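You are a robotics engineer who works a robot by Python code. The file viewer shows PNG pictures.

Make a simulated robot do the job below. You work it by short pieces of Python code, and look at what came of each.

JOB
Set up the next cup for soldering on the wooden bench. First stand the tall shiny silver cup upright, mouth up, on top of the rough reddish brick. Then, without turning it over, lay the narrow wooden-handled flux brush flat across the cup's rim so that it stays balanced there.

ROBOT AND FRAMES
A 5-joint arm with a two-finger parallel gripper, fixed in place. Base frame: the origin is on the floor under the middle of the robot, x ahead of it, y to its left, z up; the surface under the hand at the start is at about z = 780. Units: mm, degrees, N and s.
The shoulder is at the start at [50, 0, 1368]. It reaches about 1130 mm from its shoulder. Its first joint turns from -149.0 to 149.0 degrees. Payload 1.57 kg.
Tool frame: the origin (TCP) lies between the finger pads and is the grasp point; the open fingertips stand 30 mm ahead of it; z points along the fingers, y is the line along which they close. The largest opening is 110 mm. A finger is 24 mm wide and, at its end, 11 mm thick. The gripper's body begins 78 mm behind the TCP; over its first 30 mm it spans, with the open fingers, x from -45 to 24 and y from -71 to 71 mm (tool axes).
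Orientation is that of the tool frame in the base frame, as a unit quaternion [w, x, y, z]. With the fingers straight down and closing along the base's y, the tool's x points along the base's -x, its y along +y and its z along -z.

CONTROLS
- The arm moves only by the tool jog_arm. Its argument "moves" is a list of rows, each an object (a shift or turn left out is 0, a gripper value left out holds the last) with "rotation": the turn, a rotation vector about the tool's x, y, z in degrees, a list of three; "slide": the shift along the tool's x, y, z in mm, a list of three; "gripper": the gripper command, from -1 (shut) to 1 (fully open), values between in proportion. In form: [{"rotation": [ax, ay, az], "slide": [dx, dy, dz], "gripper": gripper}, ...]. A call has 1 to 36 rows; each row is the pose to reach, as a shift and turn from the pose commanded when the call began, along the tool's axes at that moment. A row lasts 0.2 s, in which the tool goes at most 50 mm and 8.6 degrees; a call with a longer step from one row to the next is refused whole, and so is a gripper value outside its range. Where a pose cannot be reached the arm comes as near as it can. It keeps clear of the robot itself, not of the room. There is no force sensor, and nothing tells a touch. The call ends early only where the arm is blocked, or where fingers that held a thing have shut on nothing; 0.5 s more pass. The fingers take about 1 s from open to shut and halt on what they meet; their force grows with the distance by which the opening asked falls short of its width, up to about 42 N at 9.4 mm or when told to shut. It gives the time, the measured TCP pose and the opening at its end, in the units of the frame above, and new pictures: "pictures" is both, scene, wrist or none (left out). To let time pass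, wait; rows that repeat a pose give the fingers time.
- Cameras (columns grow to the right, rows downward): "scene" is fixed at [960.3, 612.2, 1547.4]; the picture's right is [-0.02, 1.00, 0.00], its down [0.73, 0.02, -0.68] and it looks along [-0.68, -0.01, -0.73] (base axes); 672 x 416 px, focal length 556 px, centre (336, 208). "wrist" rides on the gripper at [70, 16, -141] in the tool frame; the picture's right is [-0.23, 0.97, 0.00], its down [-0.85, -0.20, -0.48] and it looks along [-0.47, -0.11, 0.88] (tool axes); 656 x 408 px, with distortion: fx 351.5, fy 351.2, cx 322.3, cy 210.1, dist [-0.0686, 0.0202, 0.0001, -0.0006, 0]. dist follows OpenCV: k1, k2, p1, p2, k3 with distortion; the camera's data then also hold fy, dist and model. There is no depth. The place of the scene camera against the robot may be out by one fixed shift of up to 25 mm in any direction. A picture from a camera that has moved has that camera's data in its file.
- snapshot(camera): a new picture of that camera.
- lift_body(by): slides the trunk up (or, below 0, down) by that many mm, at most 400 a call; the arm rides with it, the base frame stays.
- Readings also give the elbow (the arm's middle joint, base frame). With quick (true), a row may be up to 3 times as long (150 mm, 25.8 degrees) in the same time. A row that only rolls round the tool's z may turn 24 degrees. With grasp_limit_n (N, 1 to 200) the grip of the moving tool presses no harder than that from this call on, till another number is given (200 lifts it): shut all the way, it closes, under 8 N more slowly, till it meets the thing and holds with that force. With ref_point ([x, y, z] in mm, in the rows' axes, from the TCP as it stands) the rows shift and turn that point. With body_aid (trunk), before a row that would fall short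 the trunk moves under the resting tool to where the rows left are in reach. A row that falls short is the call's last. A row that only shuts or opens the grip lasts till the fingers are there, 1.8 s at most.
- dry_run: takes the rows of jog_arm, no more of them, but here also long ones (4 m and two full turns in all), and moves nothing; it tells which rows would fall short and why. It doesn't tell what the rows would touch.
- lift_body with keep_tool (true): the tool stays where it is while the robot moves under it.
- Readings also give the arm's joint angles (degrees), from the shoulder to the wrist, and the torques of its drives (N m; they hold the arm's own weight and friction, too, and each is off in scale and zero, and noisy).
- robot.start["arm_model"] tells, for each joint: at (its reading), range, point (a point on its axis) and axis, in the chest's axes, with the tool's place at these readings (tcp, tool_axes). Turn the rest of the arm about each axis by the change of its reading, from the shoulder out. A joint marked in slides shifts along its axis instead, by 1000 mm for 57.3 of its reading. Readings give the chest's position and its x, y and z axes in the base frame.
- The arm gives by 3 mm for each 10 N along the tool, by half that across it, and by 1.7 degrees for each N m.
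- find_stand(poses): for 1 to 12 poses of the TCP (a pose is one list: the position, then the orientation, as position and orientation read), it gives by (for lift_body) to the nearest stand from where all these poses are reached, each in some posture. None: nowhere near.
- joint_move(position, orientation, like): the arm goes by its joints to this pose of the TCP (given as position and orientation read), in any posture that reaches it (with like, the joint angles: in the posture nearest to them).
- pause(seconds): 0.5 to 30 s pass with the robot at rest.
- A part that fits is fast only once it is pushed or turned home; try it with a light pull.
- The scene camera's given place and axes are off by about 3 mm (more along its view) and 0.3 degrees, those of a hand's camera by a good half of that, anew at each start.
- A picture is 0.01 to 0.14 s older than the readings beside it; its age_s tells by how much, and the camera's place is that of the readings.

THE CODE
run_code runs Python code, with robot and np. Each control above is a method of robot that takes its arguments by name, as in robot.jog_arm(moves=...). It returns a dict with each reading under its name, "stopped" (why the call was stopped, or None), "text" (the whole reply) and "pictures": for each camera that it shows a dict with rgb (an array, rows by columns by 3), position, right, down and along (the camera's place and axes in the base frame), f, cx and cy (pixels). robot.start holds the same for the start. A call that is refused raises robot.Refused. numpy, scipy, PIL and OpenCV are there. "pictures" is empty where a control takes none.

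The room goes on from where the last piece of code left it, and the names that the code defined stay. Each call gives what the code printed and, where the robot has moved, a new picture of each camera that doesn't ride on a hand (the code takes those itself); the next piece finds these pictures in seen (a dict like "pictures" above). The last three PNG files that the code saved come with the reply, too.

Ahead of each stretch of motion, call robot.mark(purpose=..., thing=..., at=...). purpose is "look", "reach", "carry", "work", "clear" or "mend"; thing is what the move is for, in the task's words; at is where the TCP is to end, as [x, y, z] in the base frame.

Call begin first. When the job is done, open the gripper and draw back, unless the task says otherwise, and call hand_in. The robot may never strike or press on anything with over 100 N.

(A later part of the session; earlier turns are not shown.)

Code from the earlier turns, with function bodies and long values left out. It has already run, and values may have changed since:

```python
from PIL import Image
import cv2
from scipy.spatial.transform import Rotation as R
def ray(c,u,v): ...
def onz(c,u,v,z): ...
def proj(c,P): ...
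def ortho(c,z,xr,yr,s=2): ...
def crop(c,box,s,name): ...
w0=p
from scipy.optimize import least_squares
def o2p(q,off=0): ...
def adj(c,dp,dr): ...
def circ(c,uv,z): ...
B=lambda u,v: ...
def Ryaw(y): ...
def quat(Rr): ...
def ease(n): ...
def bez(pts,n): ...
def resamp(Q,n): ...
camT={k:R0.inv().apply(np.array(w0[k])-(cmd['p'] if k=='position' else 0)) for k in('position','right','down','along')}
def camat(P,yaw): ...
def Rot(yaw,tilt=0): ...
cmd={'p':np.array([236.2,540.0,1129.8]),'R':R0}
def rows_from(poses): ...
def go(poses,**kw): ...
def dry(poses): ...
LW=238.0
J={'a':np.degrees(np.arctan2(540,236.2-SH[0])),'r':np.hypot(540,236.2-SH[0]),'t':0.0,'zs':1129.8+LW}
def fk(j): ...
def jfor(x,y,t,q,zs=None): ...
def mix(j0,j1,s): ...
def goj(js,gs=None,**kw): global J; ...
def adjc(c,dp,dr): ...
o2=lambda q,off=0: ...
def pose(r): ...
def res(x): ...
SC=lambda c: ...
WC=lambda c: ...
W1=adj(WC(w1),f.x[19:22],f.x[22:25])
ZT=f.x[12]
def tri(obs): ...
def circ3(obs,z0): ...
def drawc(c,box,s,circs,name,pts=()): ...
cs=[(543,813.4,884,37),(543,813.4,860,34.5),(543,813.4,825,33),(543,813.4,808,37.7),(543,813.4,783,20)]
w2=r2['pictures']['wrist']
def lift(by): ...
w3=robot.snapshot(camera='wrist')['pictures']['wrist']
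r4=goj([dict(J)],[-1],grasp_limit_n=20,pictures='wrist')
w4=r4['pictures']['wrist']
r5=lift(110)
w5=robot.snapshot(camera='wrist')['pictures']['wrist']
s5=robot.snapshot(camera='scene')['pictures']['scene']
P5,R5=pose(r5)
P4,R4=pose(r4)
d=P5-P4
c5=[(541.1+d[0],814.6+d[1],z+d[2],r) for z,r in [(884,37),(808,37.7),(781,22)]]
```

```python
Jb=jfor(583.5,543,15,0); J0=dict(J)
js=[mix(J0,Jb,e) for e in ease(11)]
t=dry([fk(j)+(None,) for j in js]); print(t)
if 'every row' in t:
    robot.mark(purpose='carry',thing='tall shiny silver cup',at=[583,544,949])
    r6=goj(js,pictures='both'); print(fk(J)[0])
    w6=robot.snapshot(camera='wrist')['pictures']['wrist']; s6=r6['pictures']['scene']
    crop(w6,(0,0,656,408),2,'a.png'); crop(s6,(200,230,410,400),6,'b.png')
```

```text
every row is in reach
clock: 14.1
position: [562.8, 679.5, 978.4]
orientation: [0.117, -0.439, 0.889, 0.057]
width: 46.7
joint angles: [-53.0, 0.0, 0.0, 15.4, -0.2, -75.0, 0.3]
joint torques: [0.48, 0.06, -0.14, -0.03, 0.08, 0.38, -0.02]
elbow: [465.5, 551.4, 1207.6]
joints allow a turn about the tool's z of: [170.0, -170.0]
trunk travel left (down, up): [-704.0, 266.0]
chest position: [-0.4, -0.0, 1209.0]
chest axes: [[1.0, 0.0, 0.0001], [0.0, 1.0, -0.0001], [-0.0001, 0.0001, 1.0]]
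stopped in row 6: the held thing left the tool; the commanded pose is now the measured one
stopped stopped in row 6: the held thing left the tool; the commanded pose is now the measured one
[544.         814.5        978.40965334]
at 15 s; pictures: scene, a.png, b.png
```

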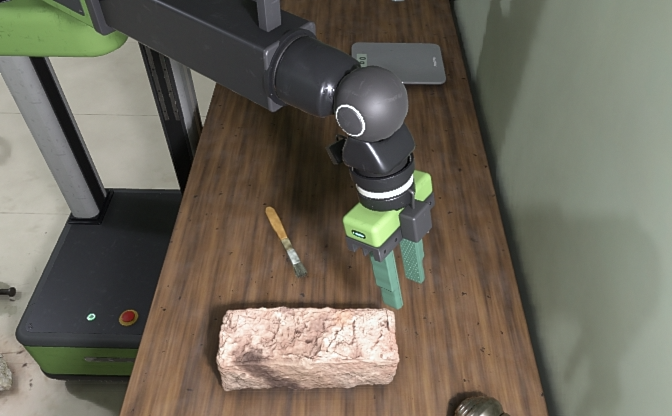

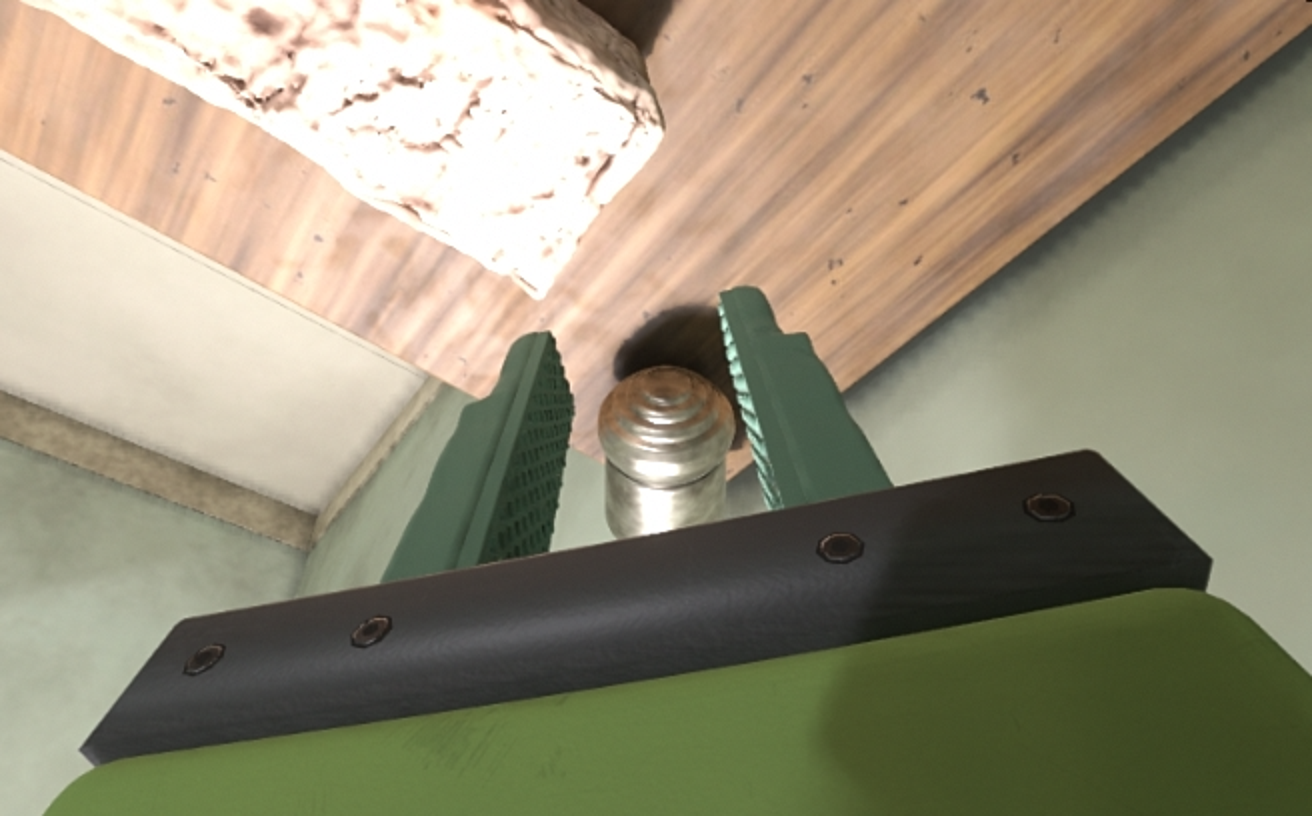

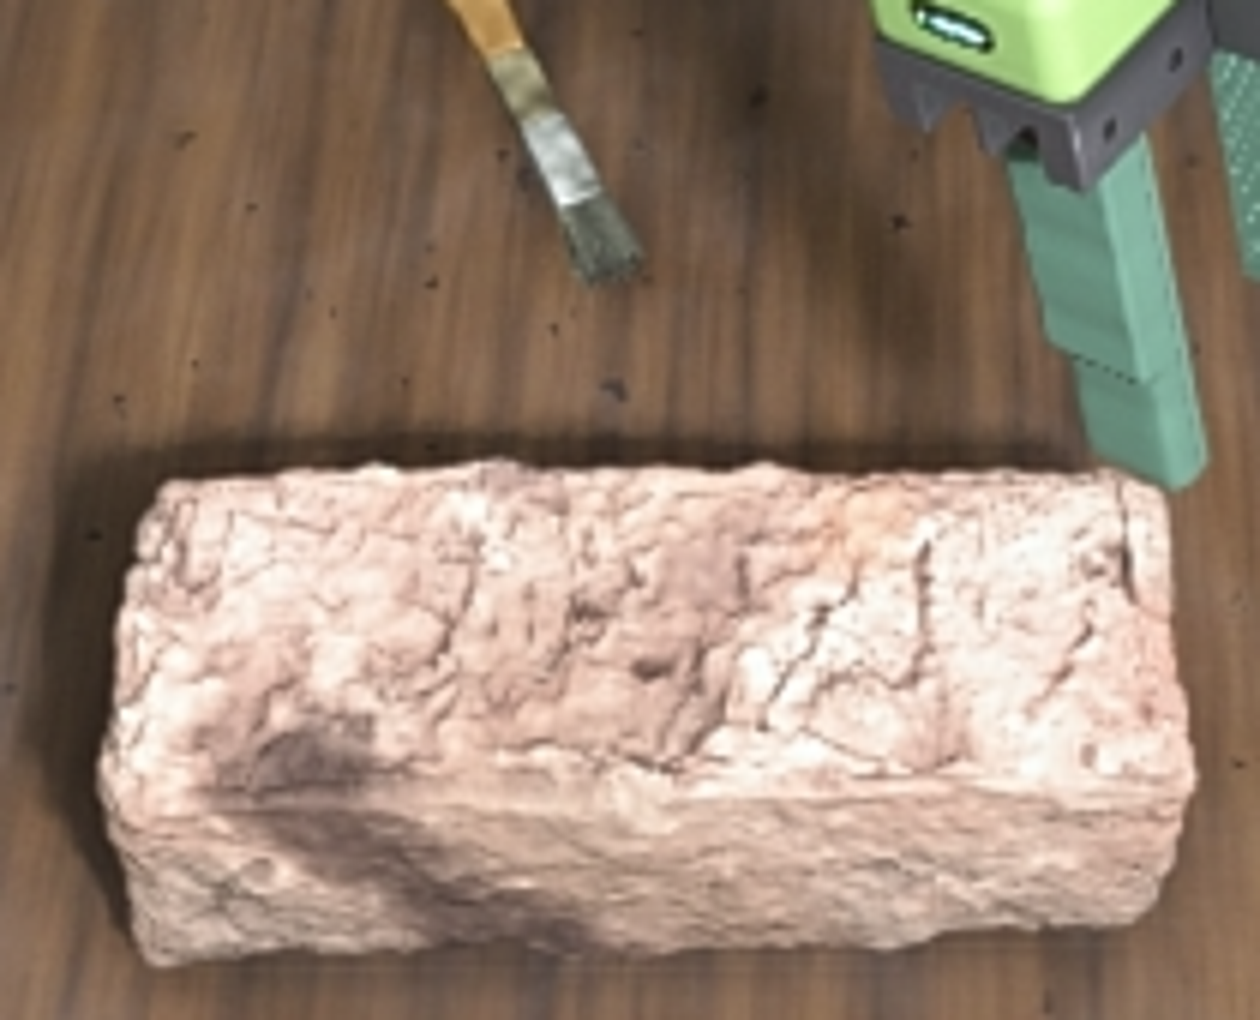

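```python
w7=robot.snapshot(camera='wrist')['pictures']['wrist']; s7=robot.snapshot(camera='scene')['pictures']['scene']
Image.fromarray(np.vstack([r6['pictures']['wrist']['rgb'],w6['rgb'],w7['rgb']])).save('a.png')
Image.fromarray(np.vstack([s6['rgb'],s7['rgb']])).save('b.png')
crop(w7,(270,140,400,290),8,'c.png')
```

```text
at 16 s; pictures: a.png, b.png, c.png
```

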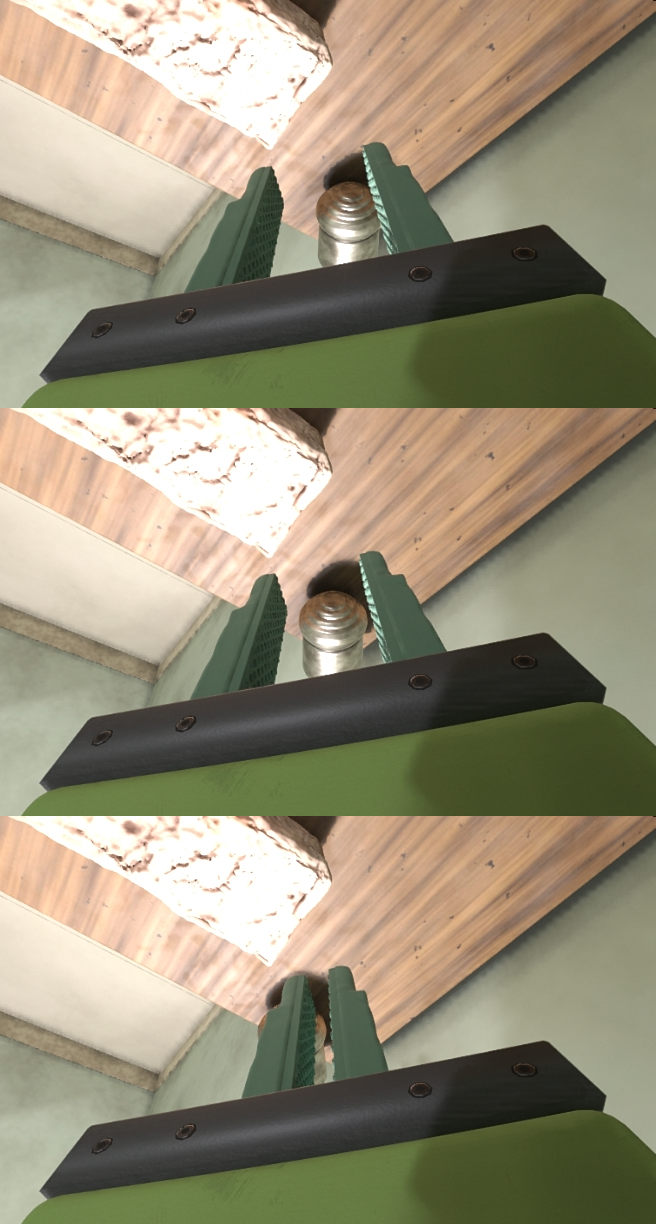

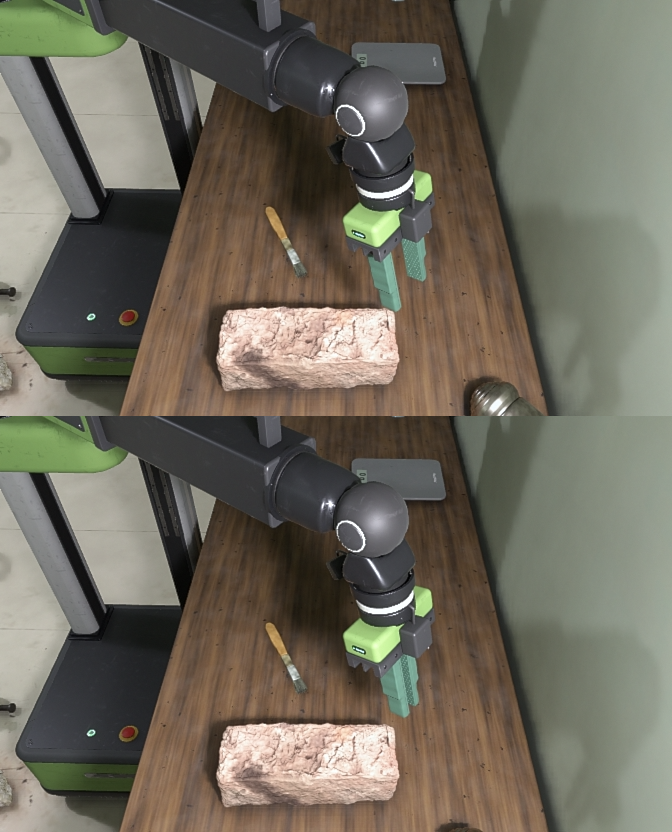

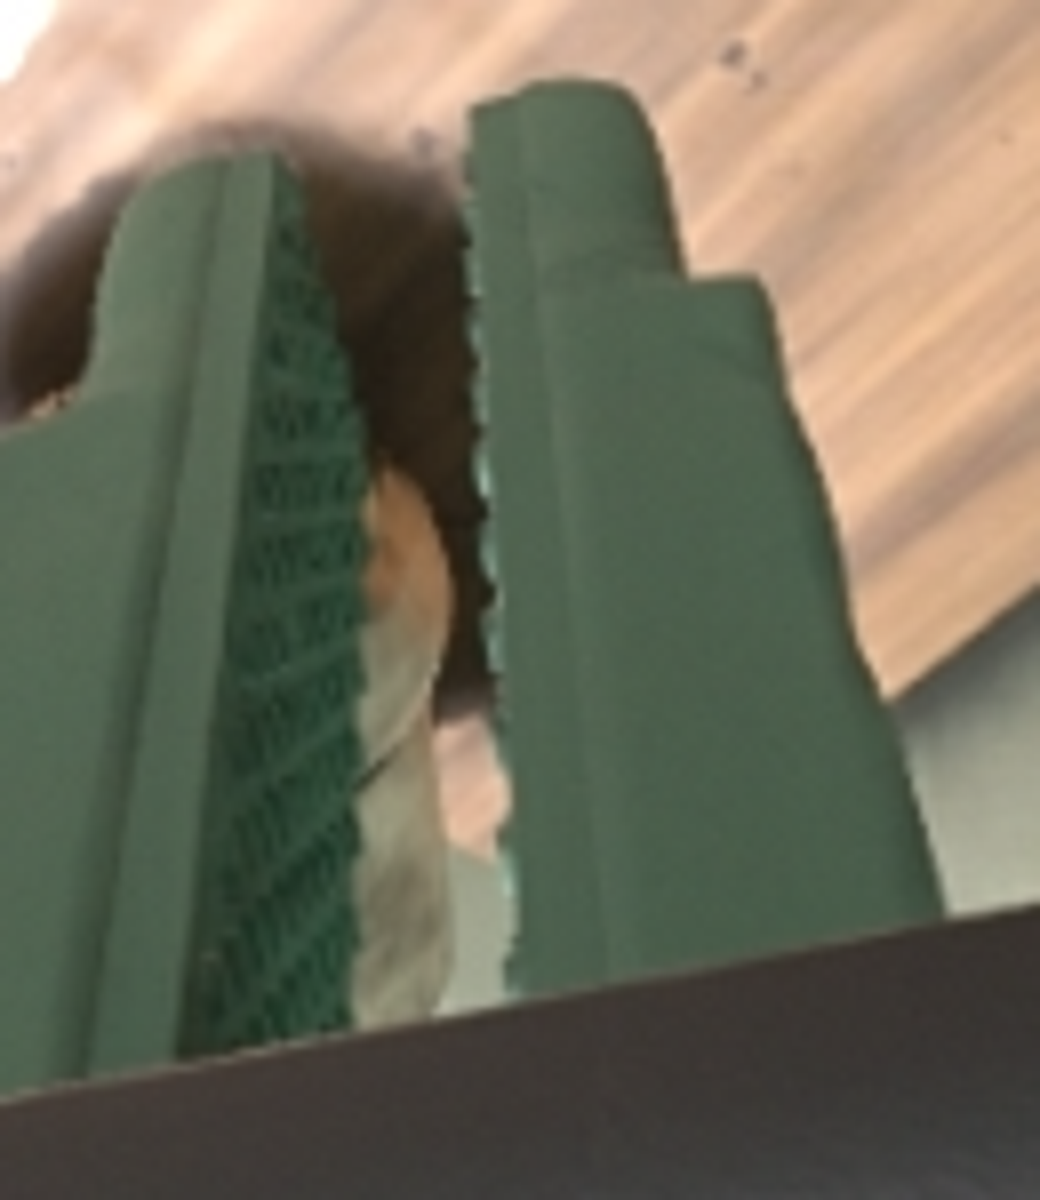

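```python
im=np.vstack([c['rgb'][366:416,420:550] for c in (s6,seen['scene'] if 'scene' in seen else s6,s7)])
cv2.imwrite('a.png',cv2.resize(im,None,fx=6,fy=6,interpolation=cv2.INTER_CUBIC)[:,:,::-1],[cv2.IMWRITE_PNG_COMPRESSION,0])
print([c['age_s'] for c in (s6,r6['pictures']['wrist'],w6,w7,s7)])
```

```text
[0.089, 0.091, 0.098, 0.08, 0.077]
at 16 s; pictures: a.png
```

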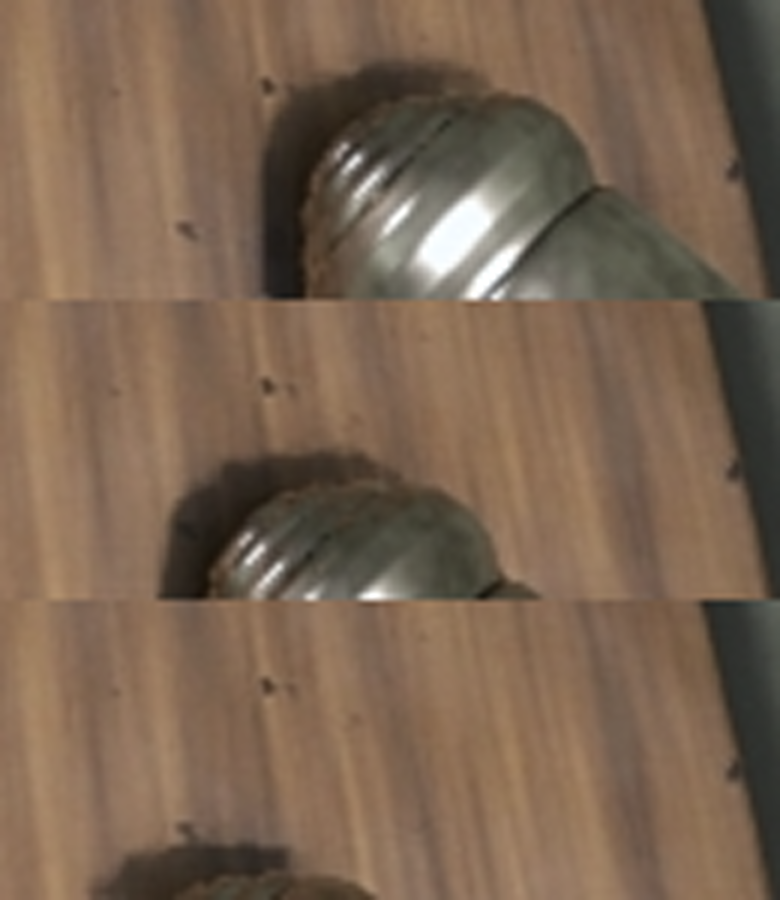

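```python
w8=robot.snapshot(camera='wrist')['pictures']['wrist']
im=np.hstack([c['rgb'][140:290,240:400] for c in (w7,w8)])
cv2.imwrite('a.png',cv2.resize(im,None,fx=4,fy=4,interpolation=cv2.INTER_CUBIC)[:,:,::-1],[cv2.IMWRITE_PNG_COMPRESSION,0])
```

```text
at 16 s; pictures: a.png
```

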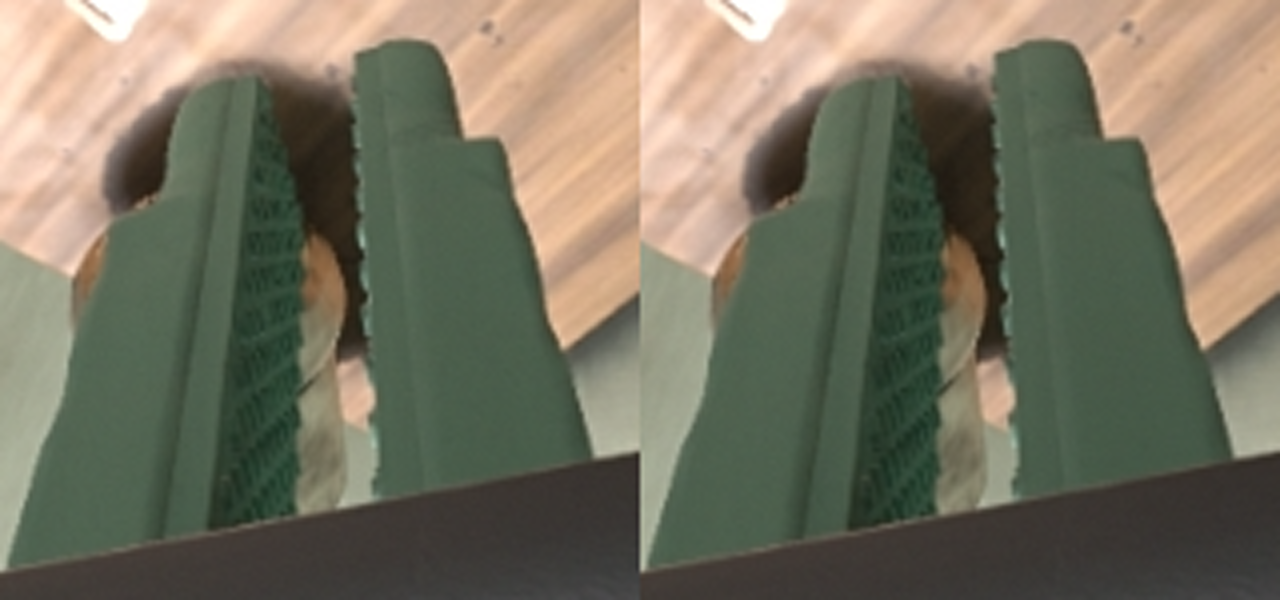

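```python
P6,R6=pose(r6)
cmd={'p':P6.copy(),'R':R6}
ZS=lambda: cmd['p'][2]-LW*cmd['R'].apply([0,0,1])[2]
print(ZS())
def at(x,y,Rr): return np.array([x,y,ZS()+LW*Rr.apply([0,0,1])[2]])
from scipy.spatial.transform import Slerp
def path(x,y,Rr,n,g,frac=1.0):
    sl=Slerp([0,1],R.concatenate([cmd['R'],Rr])); out=[]
    for e in ease(n)*frac:
        Ri=sl(e); xy=cmd['p'][:2]*(1-e)+np.array([x,y])*e
        out.append((at(*xy,Ri),Ri,g))
    return out
def campose(P,Rr):
    c=dict(w0)
    for k in camT: c[k]=Rr.apply(camT[k])+(np.array(P) if k=='position' else 0)
    return c
def lift(by):
    r=robot.lift_body(by=float(by)); print(r['text'],'\nstopped',r['stopped'])
    cmd['p']=cmd['p']+[0,0,by]
    return r
print('corner',onz(W1,327.5,254.5,ZT),onz(WC(w2),250,148,ZT),onz(WC(w2),47,0,ZT))
for fr in (.2,.3,.4,.5,.6,.7):
    P,Rr,_=path(720,778,Rot(37,34),1,1,fr)[-1]
    print(fr,P.round(),proj(campose(P,Rr),[[678,747,819],[700,763,819],[761,808,856],[761,808,819]]).round().tolist())
crop(w6,(285,145,385,280),8,'a.png'); crop(r6['pictures']['wrist'],(295,145,395,280),8,'b.png')
```

```text
1208.337350747015
corner [745.42109943 894.71481388 780.8410327 ] [746.07920417 893.72799831 780.8410327 ] [748.95735448 590.74484063 780.8410327 ]
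0.2 [594. 699. 983.] [[300.0, 149.0], [301.0, 171.0], [304.0, 245.0], [303.0, 220.0]]
0.3 [610. 709. 986.] [[302.0, 125.0], [303.0, 148.0], [308.0, 225.0], [307.0, 200.0]]
0.4 [626. 719. 989.] [[302.0, 99.0], [305.0, 124.0], [312.0, 205.0], [310.0, 180.0]]
0.5 [641. 729. 992.] [[302.0, 72.0], [305.0, 99.0], [314.0, 185.0], [312.0, 159.0]]
0.6 [657. 739. 995.] [[300.0, 42.0], [304.0, 72.0], [316.0, 163.0], [313.0, 137.0]]
0.7 [673. 748. 999.] [[296.0, 9.0], [301.0, 42.0], [317.0, 140.0], [313.0, 113.0]]
at 16 s; pictures: a.png, b.png
```

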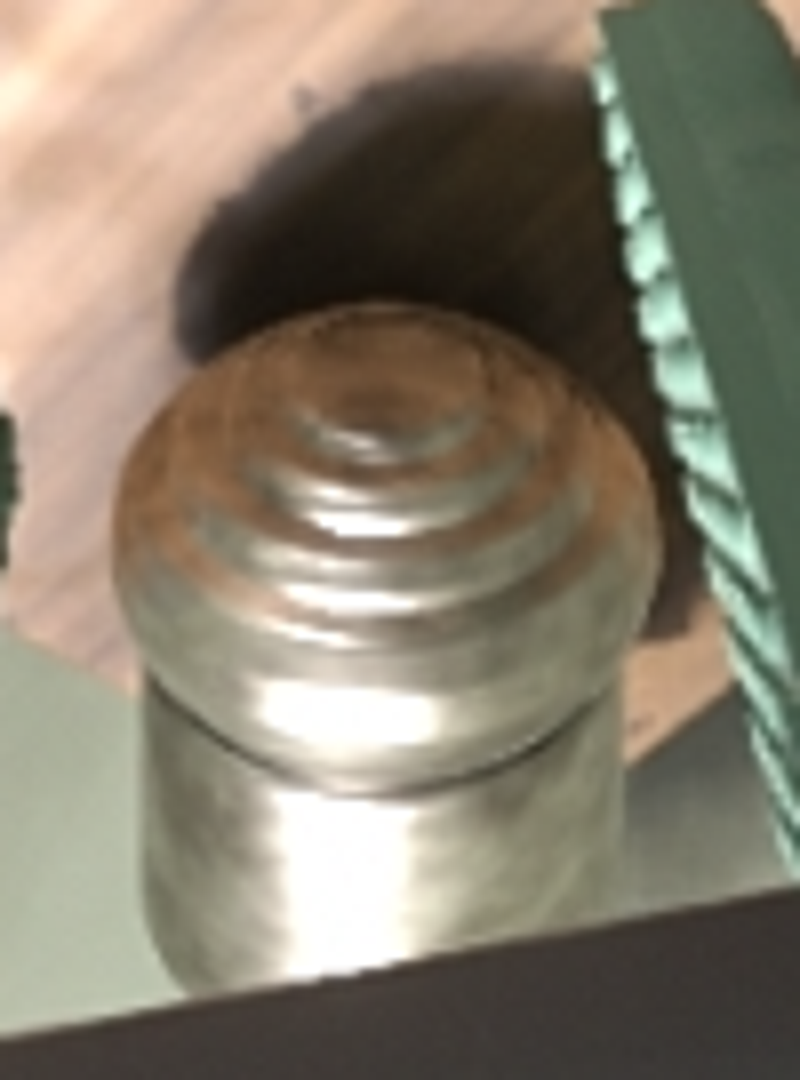

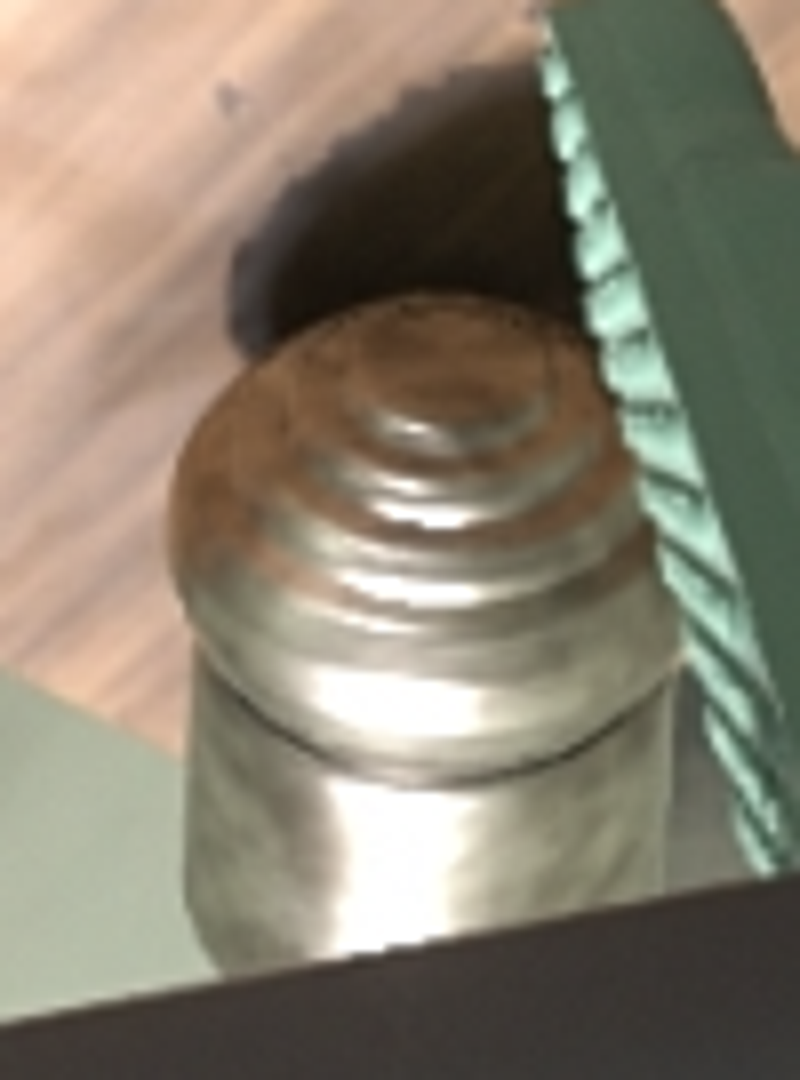

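```python
ps=path(720,778,Rot(37,34),6,1,0.5)
t=dry(ps); print(t)
if 'every row' in t:
    robot.mark(purpose='mend',thing='tall shiny silver cup',at=[720,778,822])
    r9=go(ps,pictures='wrist',grasp_limit_n=200); print(cmd['p'],quat(cmd['R']))
    w9=robot.snapshot(camera='wrist')['pictures']['wrist']
    crop(w9,(0,0,656,408),2,'a.png'); crop(w9,(245,40,375,200),7,'b.png')
```

```text
every row is in reach
clock: 17.8
position: [641.7, 729.5, 991.2]
orientation: [0.197, -0.374, 0.903, 0.076]
width: 109.9
joint angles: [-51.8, 0.0, 0.0, 18.4, -3.7, -65.8, 7.6]
joint torques: [-0.04, 0.06, -0.13, -0.33, -0.17, 0.55, 0.03]
elbow: [508.6, 581.7, 1208.5]
joints allow a turn about the tool's z of: [160.0, -180.0]
trunk travel left (down, up): [-704.0, 266.0]
chest position: [-0.4, -0.0, 1209.0]
chest axes: [[1.0, 0.0, 0.0001], [0.0, 1.0, -0.0001], [-0.0001, 0.0001, 1.0]]
stopped None
[641.4        728.75       991.74898044] [np.float64(0.19826696075585185), np.float64(-0.37335926783578877), np.float64(0.9031170698249357), np.float64(0.075316847946416)]
at 18 s; pictures: scene, a.png, b.png
```

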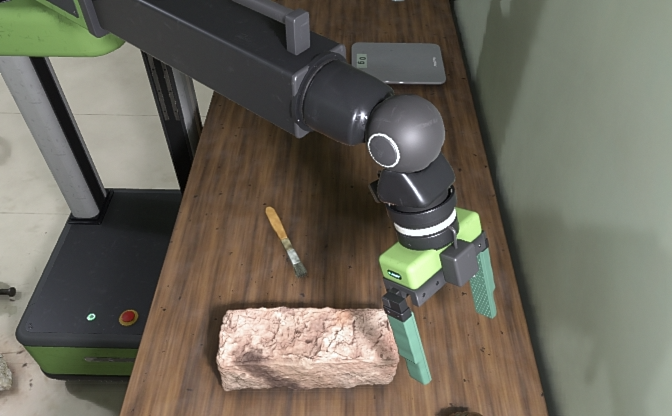

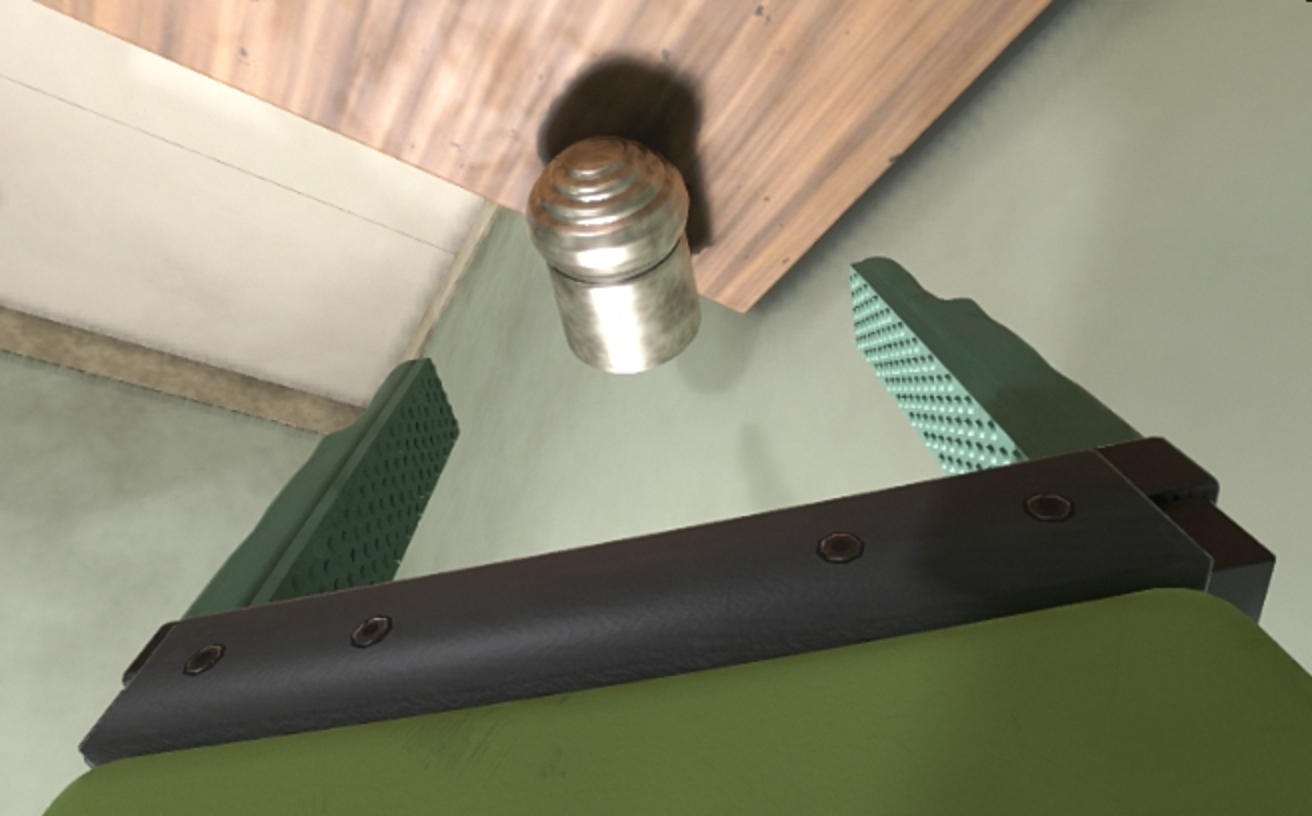

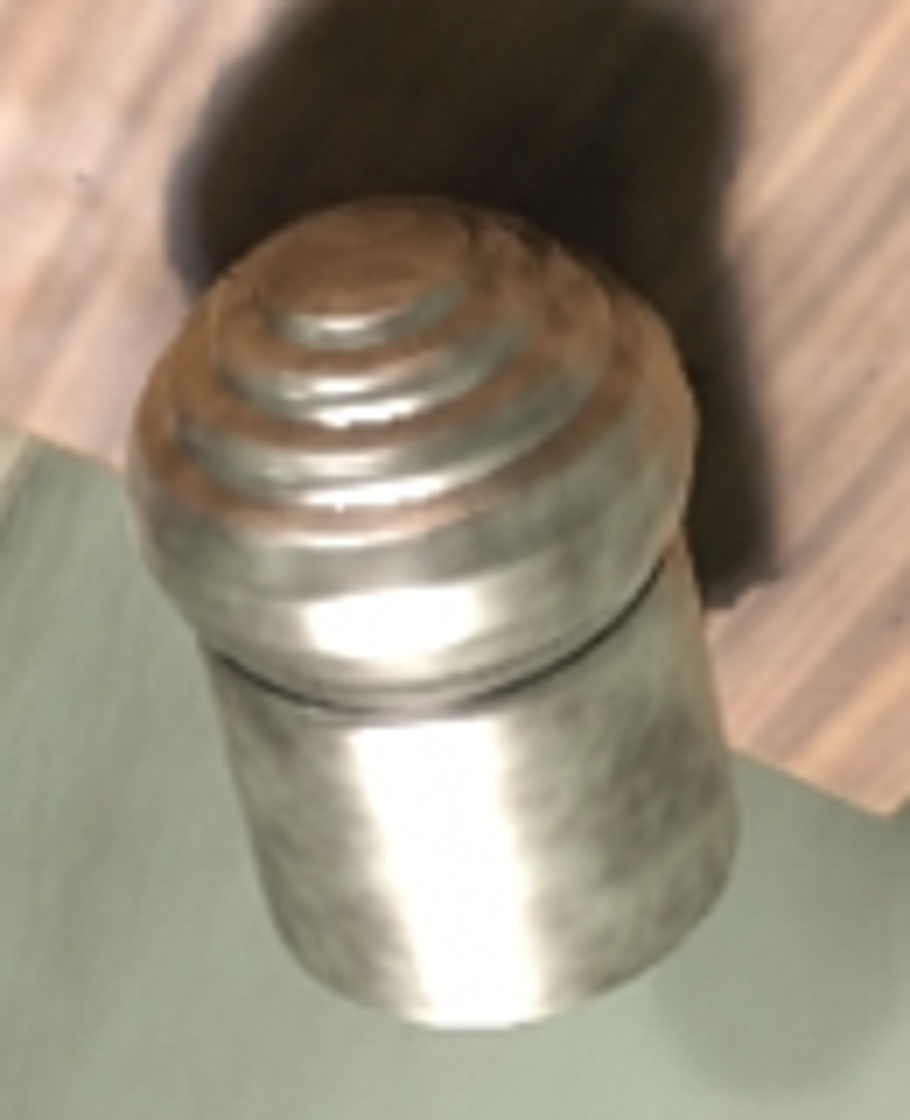

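```python
def ring(B,ax,h,r,n=360):
    ax=np.array(ax,float); ax/=np.linalg.norm(ax); u=np.cross(ax,[0.3,-0.9,0.2]);u/=np.linalg.norm(u);v=np.cross(ax,u); th=np.linspace(0,2*np.pi,n)
    return np.array(B)+h*ax+r*(np.outer(np.cos(th),u)+np.outer(np.sin(th),v))
def dcurve(C,U):
    A=C[:-1][None];D=np.diff(C,axis=0)[None];Q=U[:,None]-A
    t=np.clip((Q*D).sum(2)/(D*D).sum(2),0,1);E=Q-t[...,None]*D;d=np.linalg.norm(E,axis=2);i=d.argmin(1);k=np.arange(len(U))
    return d[k,i]*np.sign(D[0,i,0]*E[k,i,1]-D[0,i,1]*E[k,i,0])
def axd(az,el): az,el=np.radians([az,el]); return np.array([np.cos(az)*np.cos(el),np.sin(az)*np.cos(el),np.sin(el)])
def drawr(c,box,s,curves,name,pts=()):
    im=np.array(crop(c,box,s,name))
    for C in curves: cv2.polylines(im,[((proj(c,C)+.5-box[:2])*s).round().astype(np.int32)],False,(0,255,255),1)
    for P in pts: cv2.circle(im,tuple(int(v) for v in ((proj(c,P)[0]+.5-box[:2])*s).round()),3,(255,0,0),-1)
    Image.fromarray(im).save(name)
U=lambda L:np.array(L)/7+[245,40]-.5
W9=WC(w9)
u_rim=U([(275,870),(310,950),(380,1005),(470,1028),(570,1010),(660,965),(720,900),(738,830)])
u_wa=U([(215,655),(280,695),(350,715),(430,715),(520,685),(600,630),(665,565)])
u_bu=U([(130,490),(133,420),(160,360),(675,350),(697,420),(690,480)])
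u_ft=U([(262,290),(290,315),(350,322),(420,305),(462,265),(450,230)])
def rs(x):
    B=x[:3];ax=axd(x[3],x[4])
    return np.concatenate([dcurve(proj(W9,ring(B,ax,103.2,37.4)),u_rim),dcurve(proj(W9,ring(B,ax,x[5],x[6])),u_wa),dcurve(proj(W9,ring(B,ax,x[8],37.7)),u_bu),dcurve(proj(W9,ring(B,ax,0.5,x[7])),u_ft),[(B[2]+27*ax[2]-ZT-37.7)/2,x[4]/3,(x[8]-27)/4]])
g=least_squares(rs,[678,747,819,37,0,44,33.5,12,27]); print(g.x.round(1),g.fun.round(1))
Bc=g.x[:3];axc=axd(*g.x[3:5])
prof=[(103.2,37.4),(g.x[5],g.x[6]),(g.x[8],37.7),(0.5,g.x[7])]
drawr(W9,(245,40,375,200),7,[ring(Bc,axc,*q) for q in prof],'a.png')
drawr(WC(w8),(240,140,400,290),6,[ring(Bc,axc,*q) for q in prof],'b.png')
for h in (27,44,52,60,103): print(h,(Bc+h*axc).round(1))
```

```text
[678.9 745.7 822.5  42.2  -3.1  42.5  34.1  12.   25.5] [ 0.9  1.2  0.1 -0.9 -0.5 -0.5 -0.3  0.9 -0.3 -0.  -0.5 -0.8  0.2  1.3
  0.1  1.1 -0.7 -2.3  1.2 -0.5 -2.5 -0.9  0.3  0.9  0.2 -0.5  0.4  1.3
 -1.  -0.4]
27 [698.8 763.8 821.1]
44 [711.4 775.2 820.1]
52 [717.3 780.6 819.7]
60 [723.2 786.  819.3]
103 [755.  814.8 817. ]
at 18 s; pictures: a.png, b.png
```

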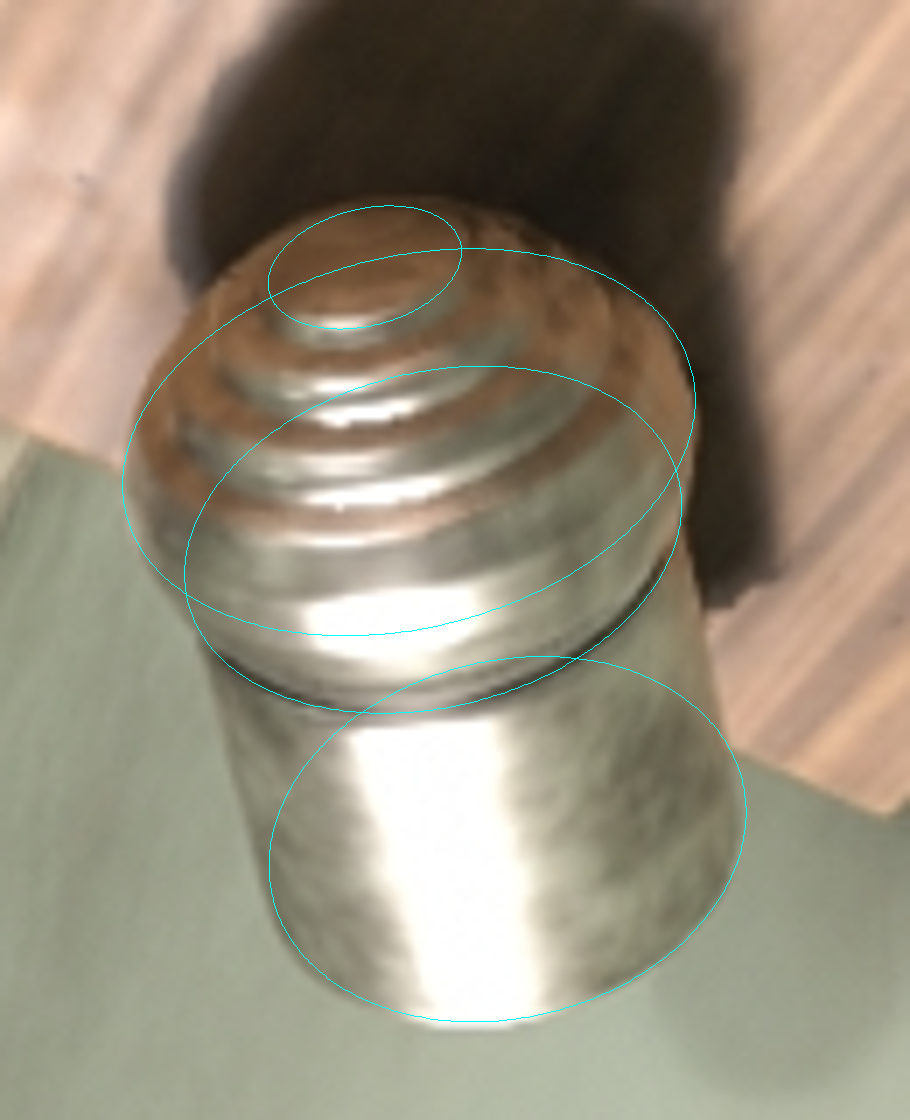

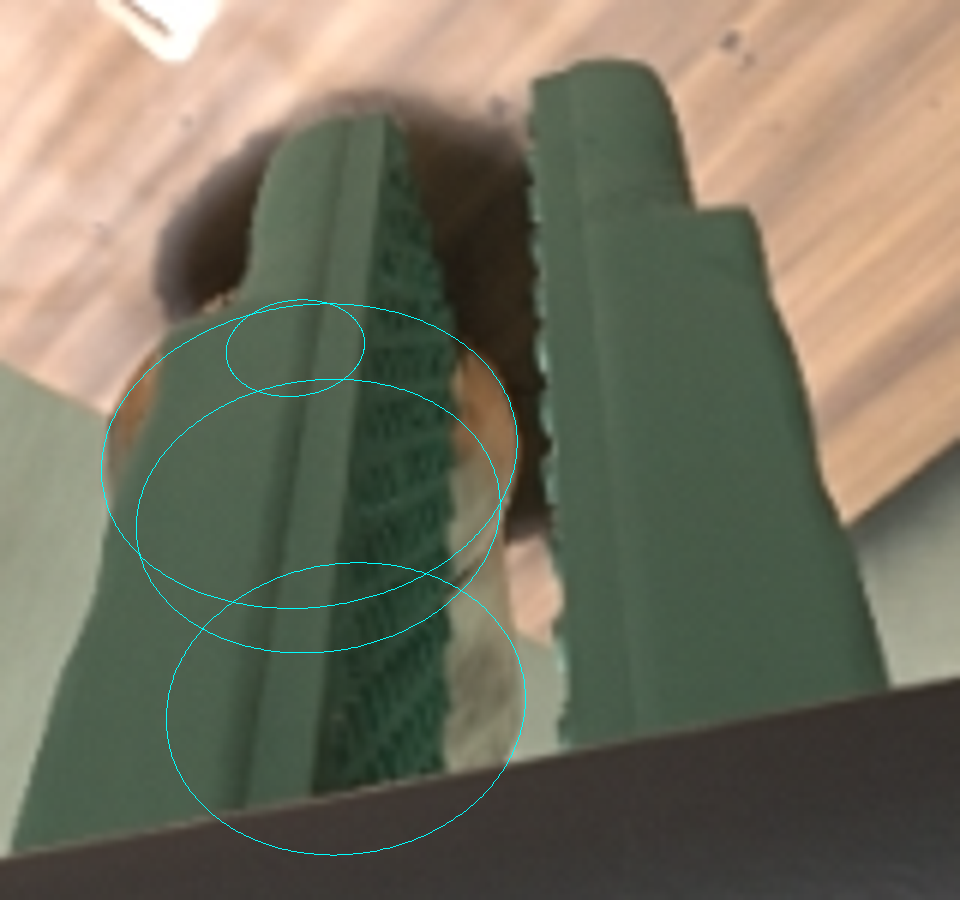

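```python
ps=path(718.6,781.4,Rot(42,34.5),6,1)
t=dry(ps); print(t)
if 'every row' in t:
    robot.mark(purpose='mend',thing='tall shiny silver cup',at=[719,782,821])
    r10=go(ps); print(cmd['p'],quat(cmd['R']))
    r11=lift(895-r10['position'][2])
    w11=robot.snapshot(camera='wrist')['pictures']['wrist']
    drawr(WC(w11),(0,0,656,408),2,[ring(Bc,axc,*q) for q in prof],'a.png')
    crop(w11,(220,0,400,200),6,'b.png')
```

```text
every row is in reach
clock: 19.5
position: [717.1, 782.0, 1012.4]
orientation: [0.278, -0.342, 0.891, 0.107]
width: 109.9
joint angles: [-50.6, 0.0, 0.0, 21.4, -5.8, -55.9, 10.3]
joint torques: [0.43, 0.05, -0.13, -0.05, -0.2, 0.73, 0.03]
elbow: [554.0, 614.8, 1207.4]
joints allow a turn about the tool's z of: [160.0, -180.0]
trunk travel left (down, up): [-704.0, 266.0]
chest position: [-0.4, -0.0, 1208.5]
chest axes: [[1.0, 0.0, 0.0001], [0.0, 1.0, -0.0001], [-0.0001, 0.0001, 1.0]]
stopped None
[ 718.6         781.4        1012.19531785] [np.float64(0.2768454100398454), np.float64(-0.34224853926998855), np.float64(0.8915879270596743), np.float64(0.1062709961789293)]
clock: 21.4
position: [717.4, 781.1, 895.2]
orientation: [0.277, -0.343, 0.891, 0.106]
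width: 109.9
joint angles: [-50.6, 0.0, 0.0, 21.4, -5.8, -55.9, 10.3]
joint torques: [-0.32, 0.06, -0.13, -0.22, -0.14, 0.75, 0.02]
elbow: [553.4, 612.9, 1092.7]
trunk travel left (down, up): [-587.0, 383.0]
chest position: [-0.3, 0.6, 1092.1]
chest axes: [[1.0, 0.0, 0.0001], [0.0, 1.0, 0.0], [-0.0001, 0.0, 1.0]] 
stopped None
at 21 s; pictures: scene, a.png, b.png
```

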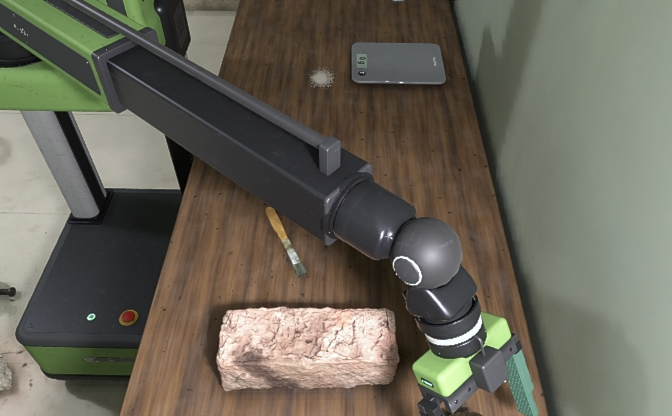

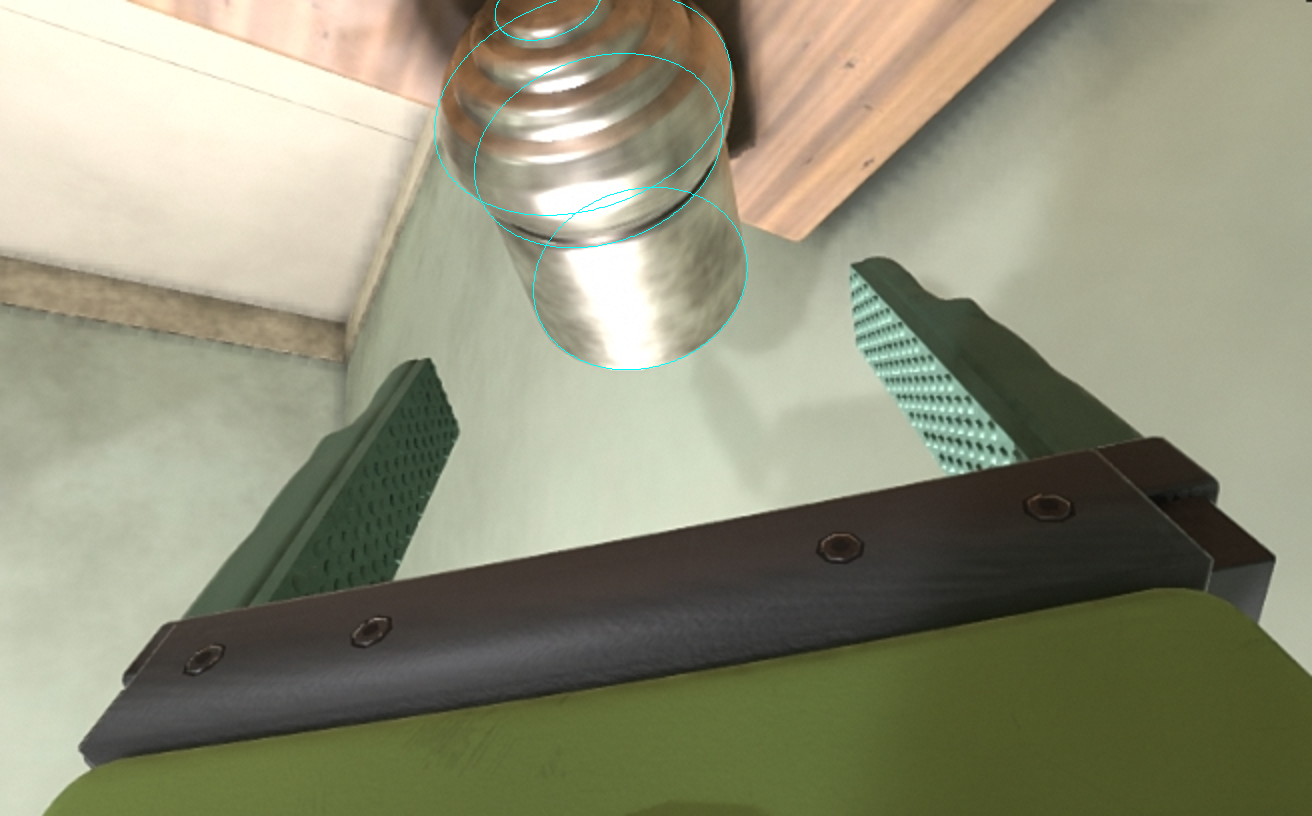

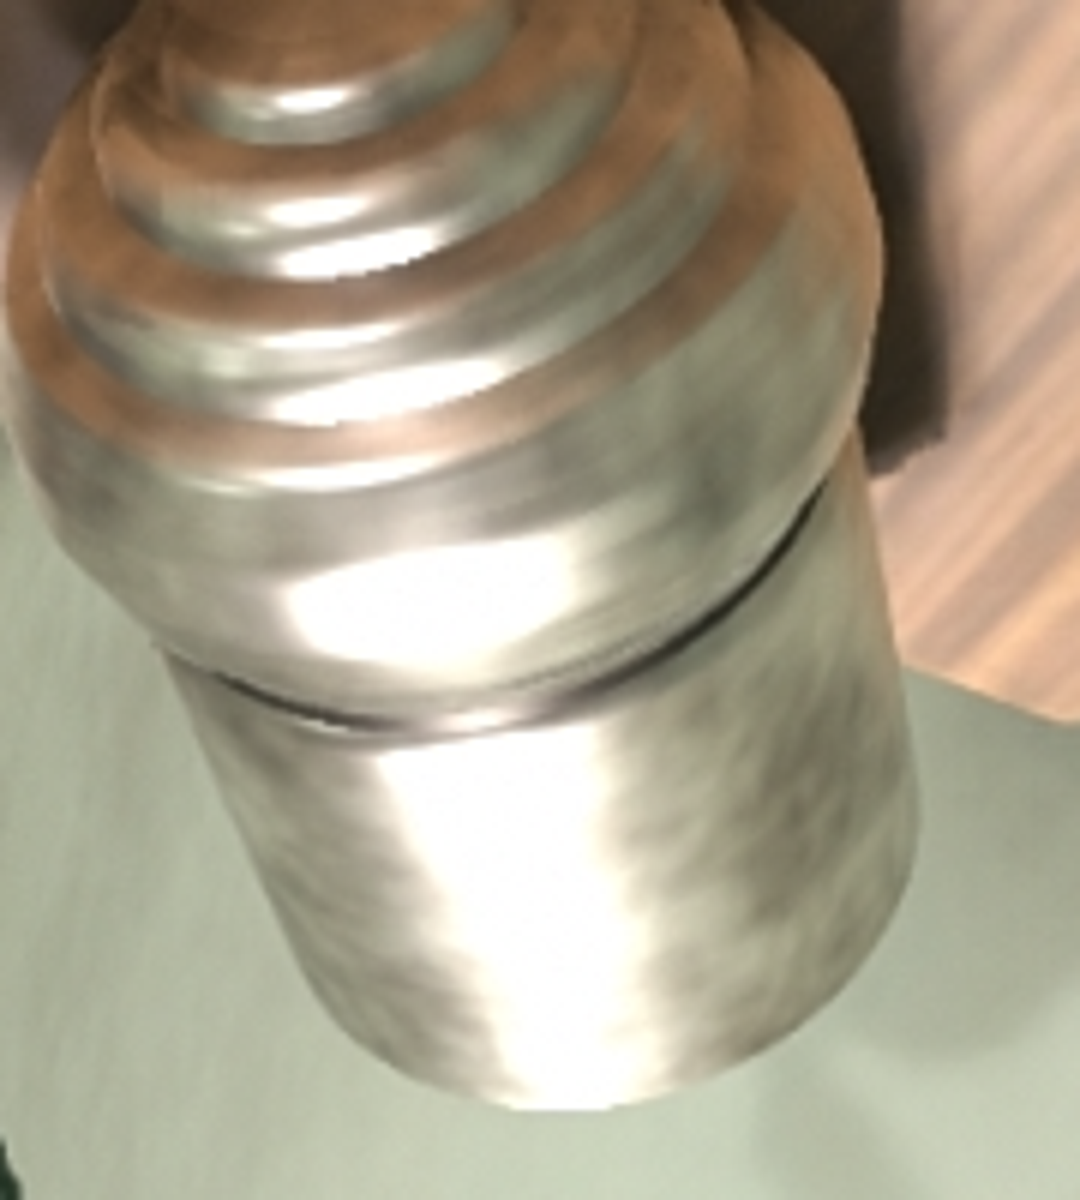

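```python
r12=lift(821-r11['position'][2])
w12=robot.snapshot(camera='wrist')['pictures']['wrist']
P12,R12=pose(r12)
print(R12.inv().apply(Bc+54*axc-P12),R12.inv().apply(axc))
drawr(WC(w12),(0,0,656,408),2,[ring(Bc,axc,*q) for q in prof],'a.png',pts=P12+R12.apply([[0,55,0],[0,-55,0],[0,0,0]]))
```

```text
clock: 22.8
position: [718.3, 781.3, 821.3]
orientation: [0.277, -0.343, 0.891, 0.106]
width: 109.9
joint angles: [-50.6, 0.0, 0.0, 21.5, -5.8, -55.9, 10.3]
joint torques: [-0.43, 0.07, -0.14, -0.22, -0.17, 0.75, 0.03]
elbow: [553.9, 619.6, 1018.3]
trunk travel left (down, up): [-512.0, 458.0]
chest position: [-0.3, -0.6, 1017.2]
chest axes: [[1.0, 0.0, 0.0001], [0.0, 1.0, 0.0], [-0.0001, 0.0, 1.0]] 
stopped None
[0.2991666  0.14059463 1.84263709] [-0.79254328  0.00256483  0.60981028]
at 23 s; pictures: scene, a.png
```

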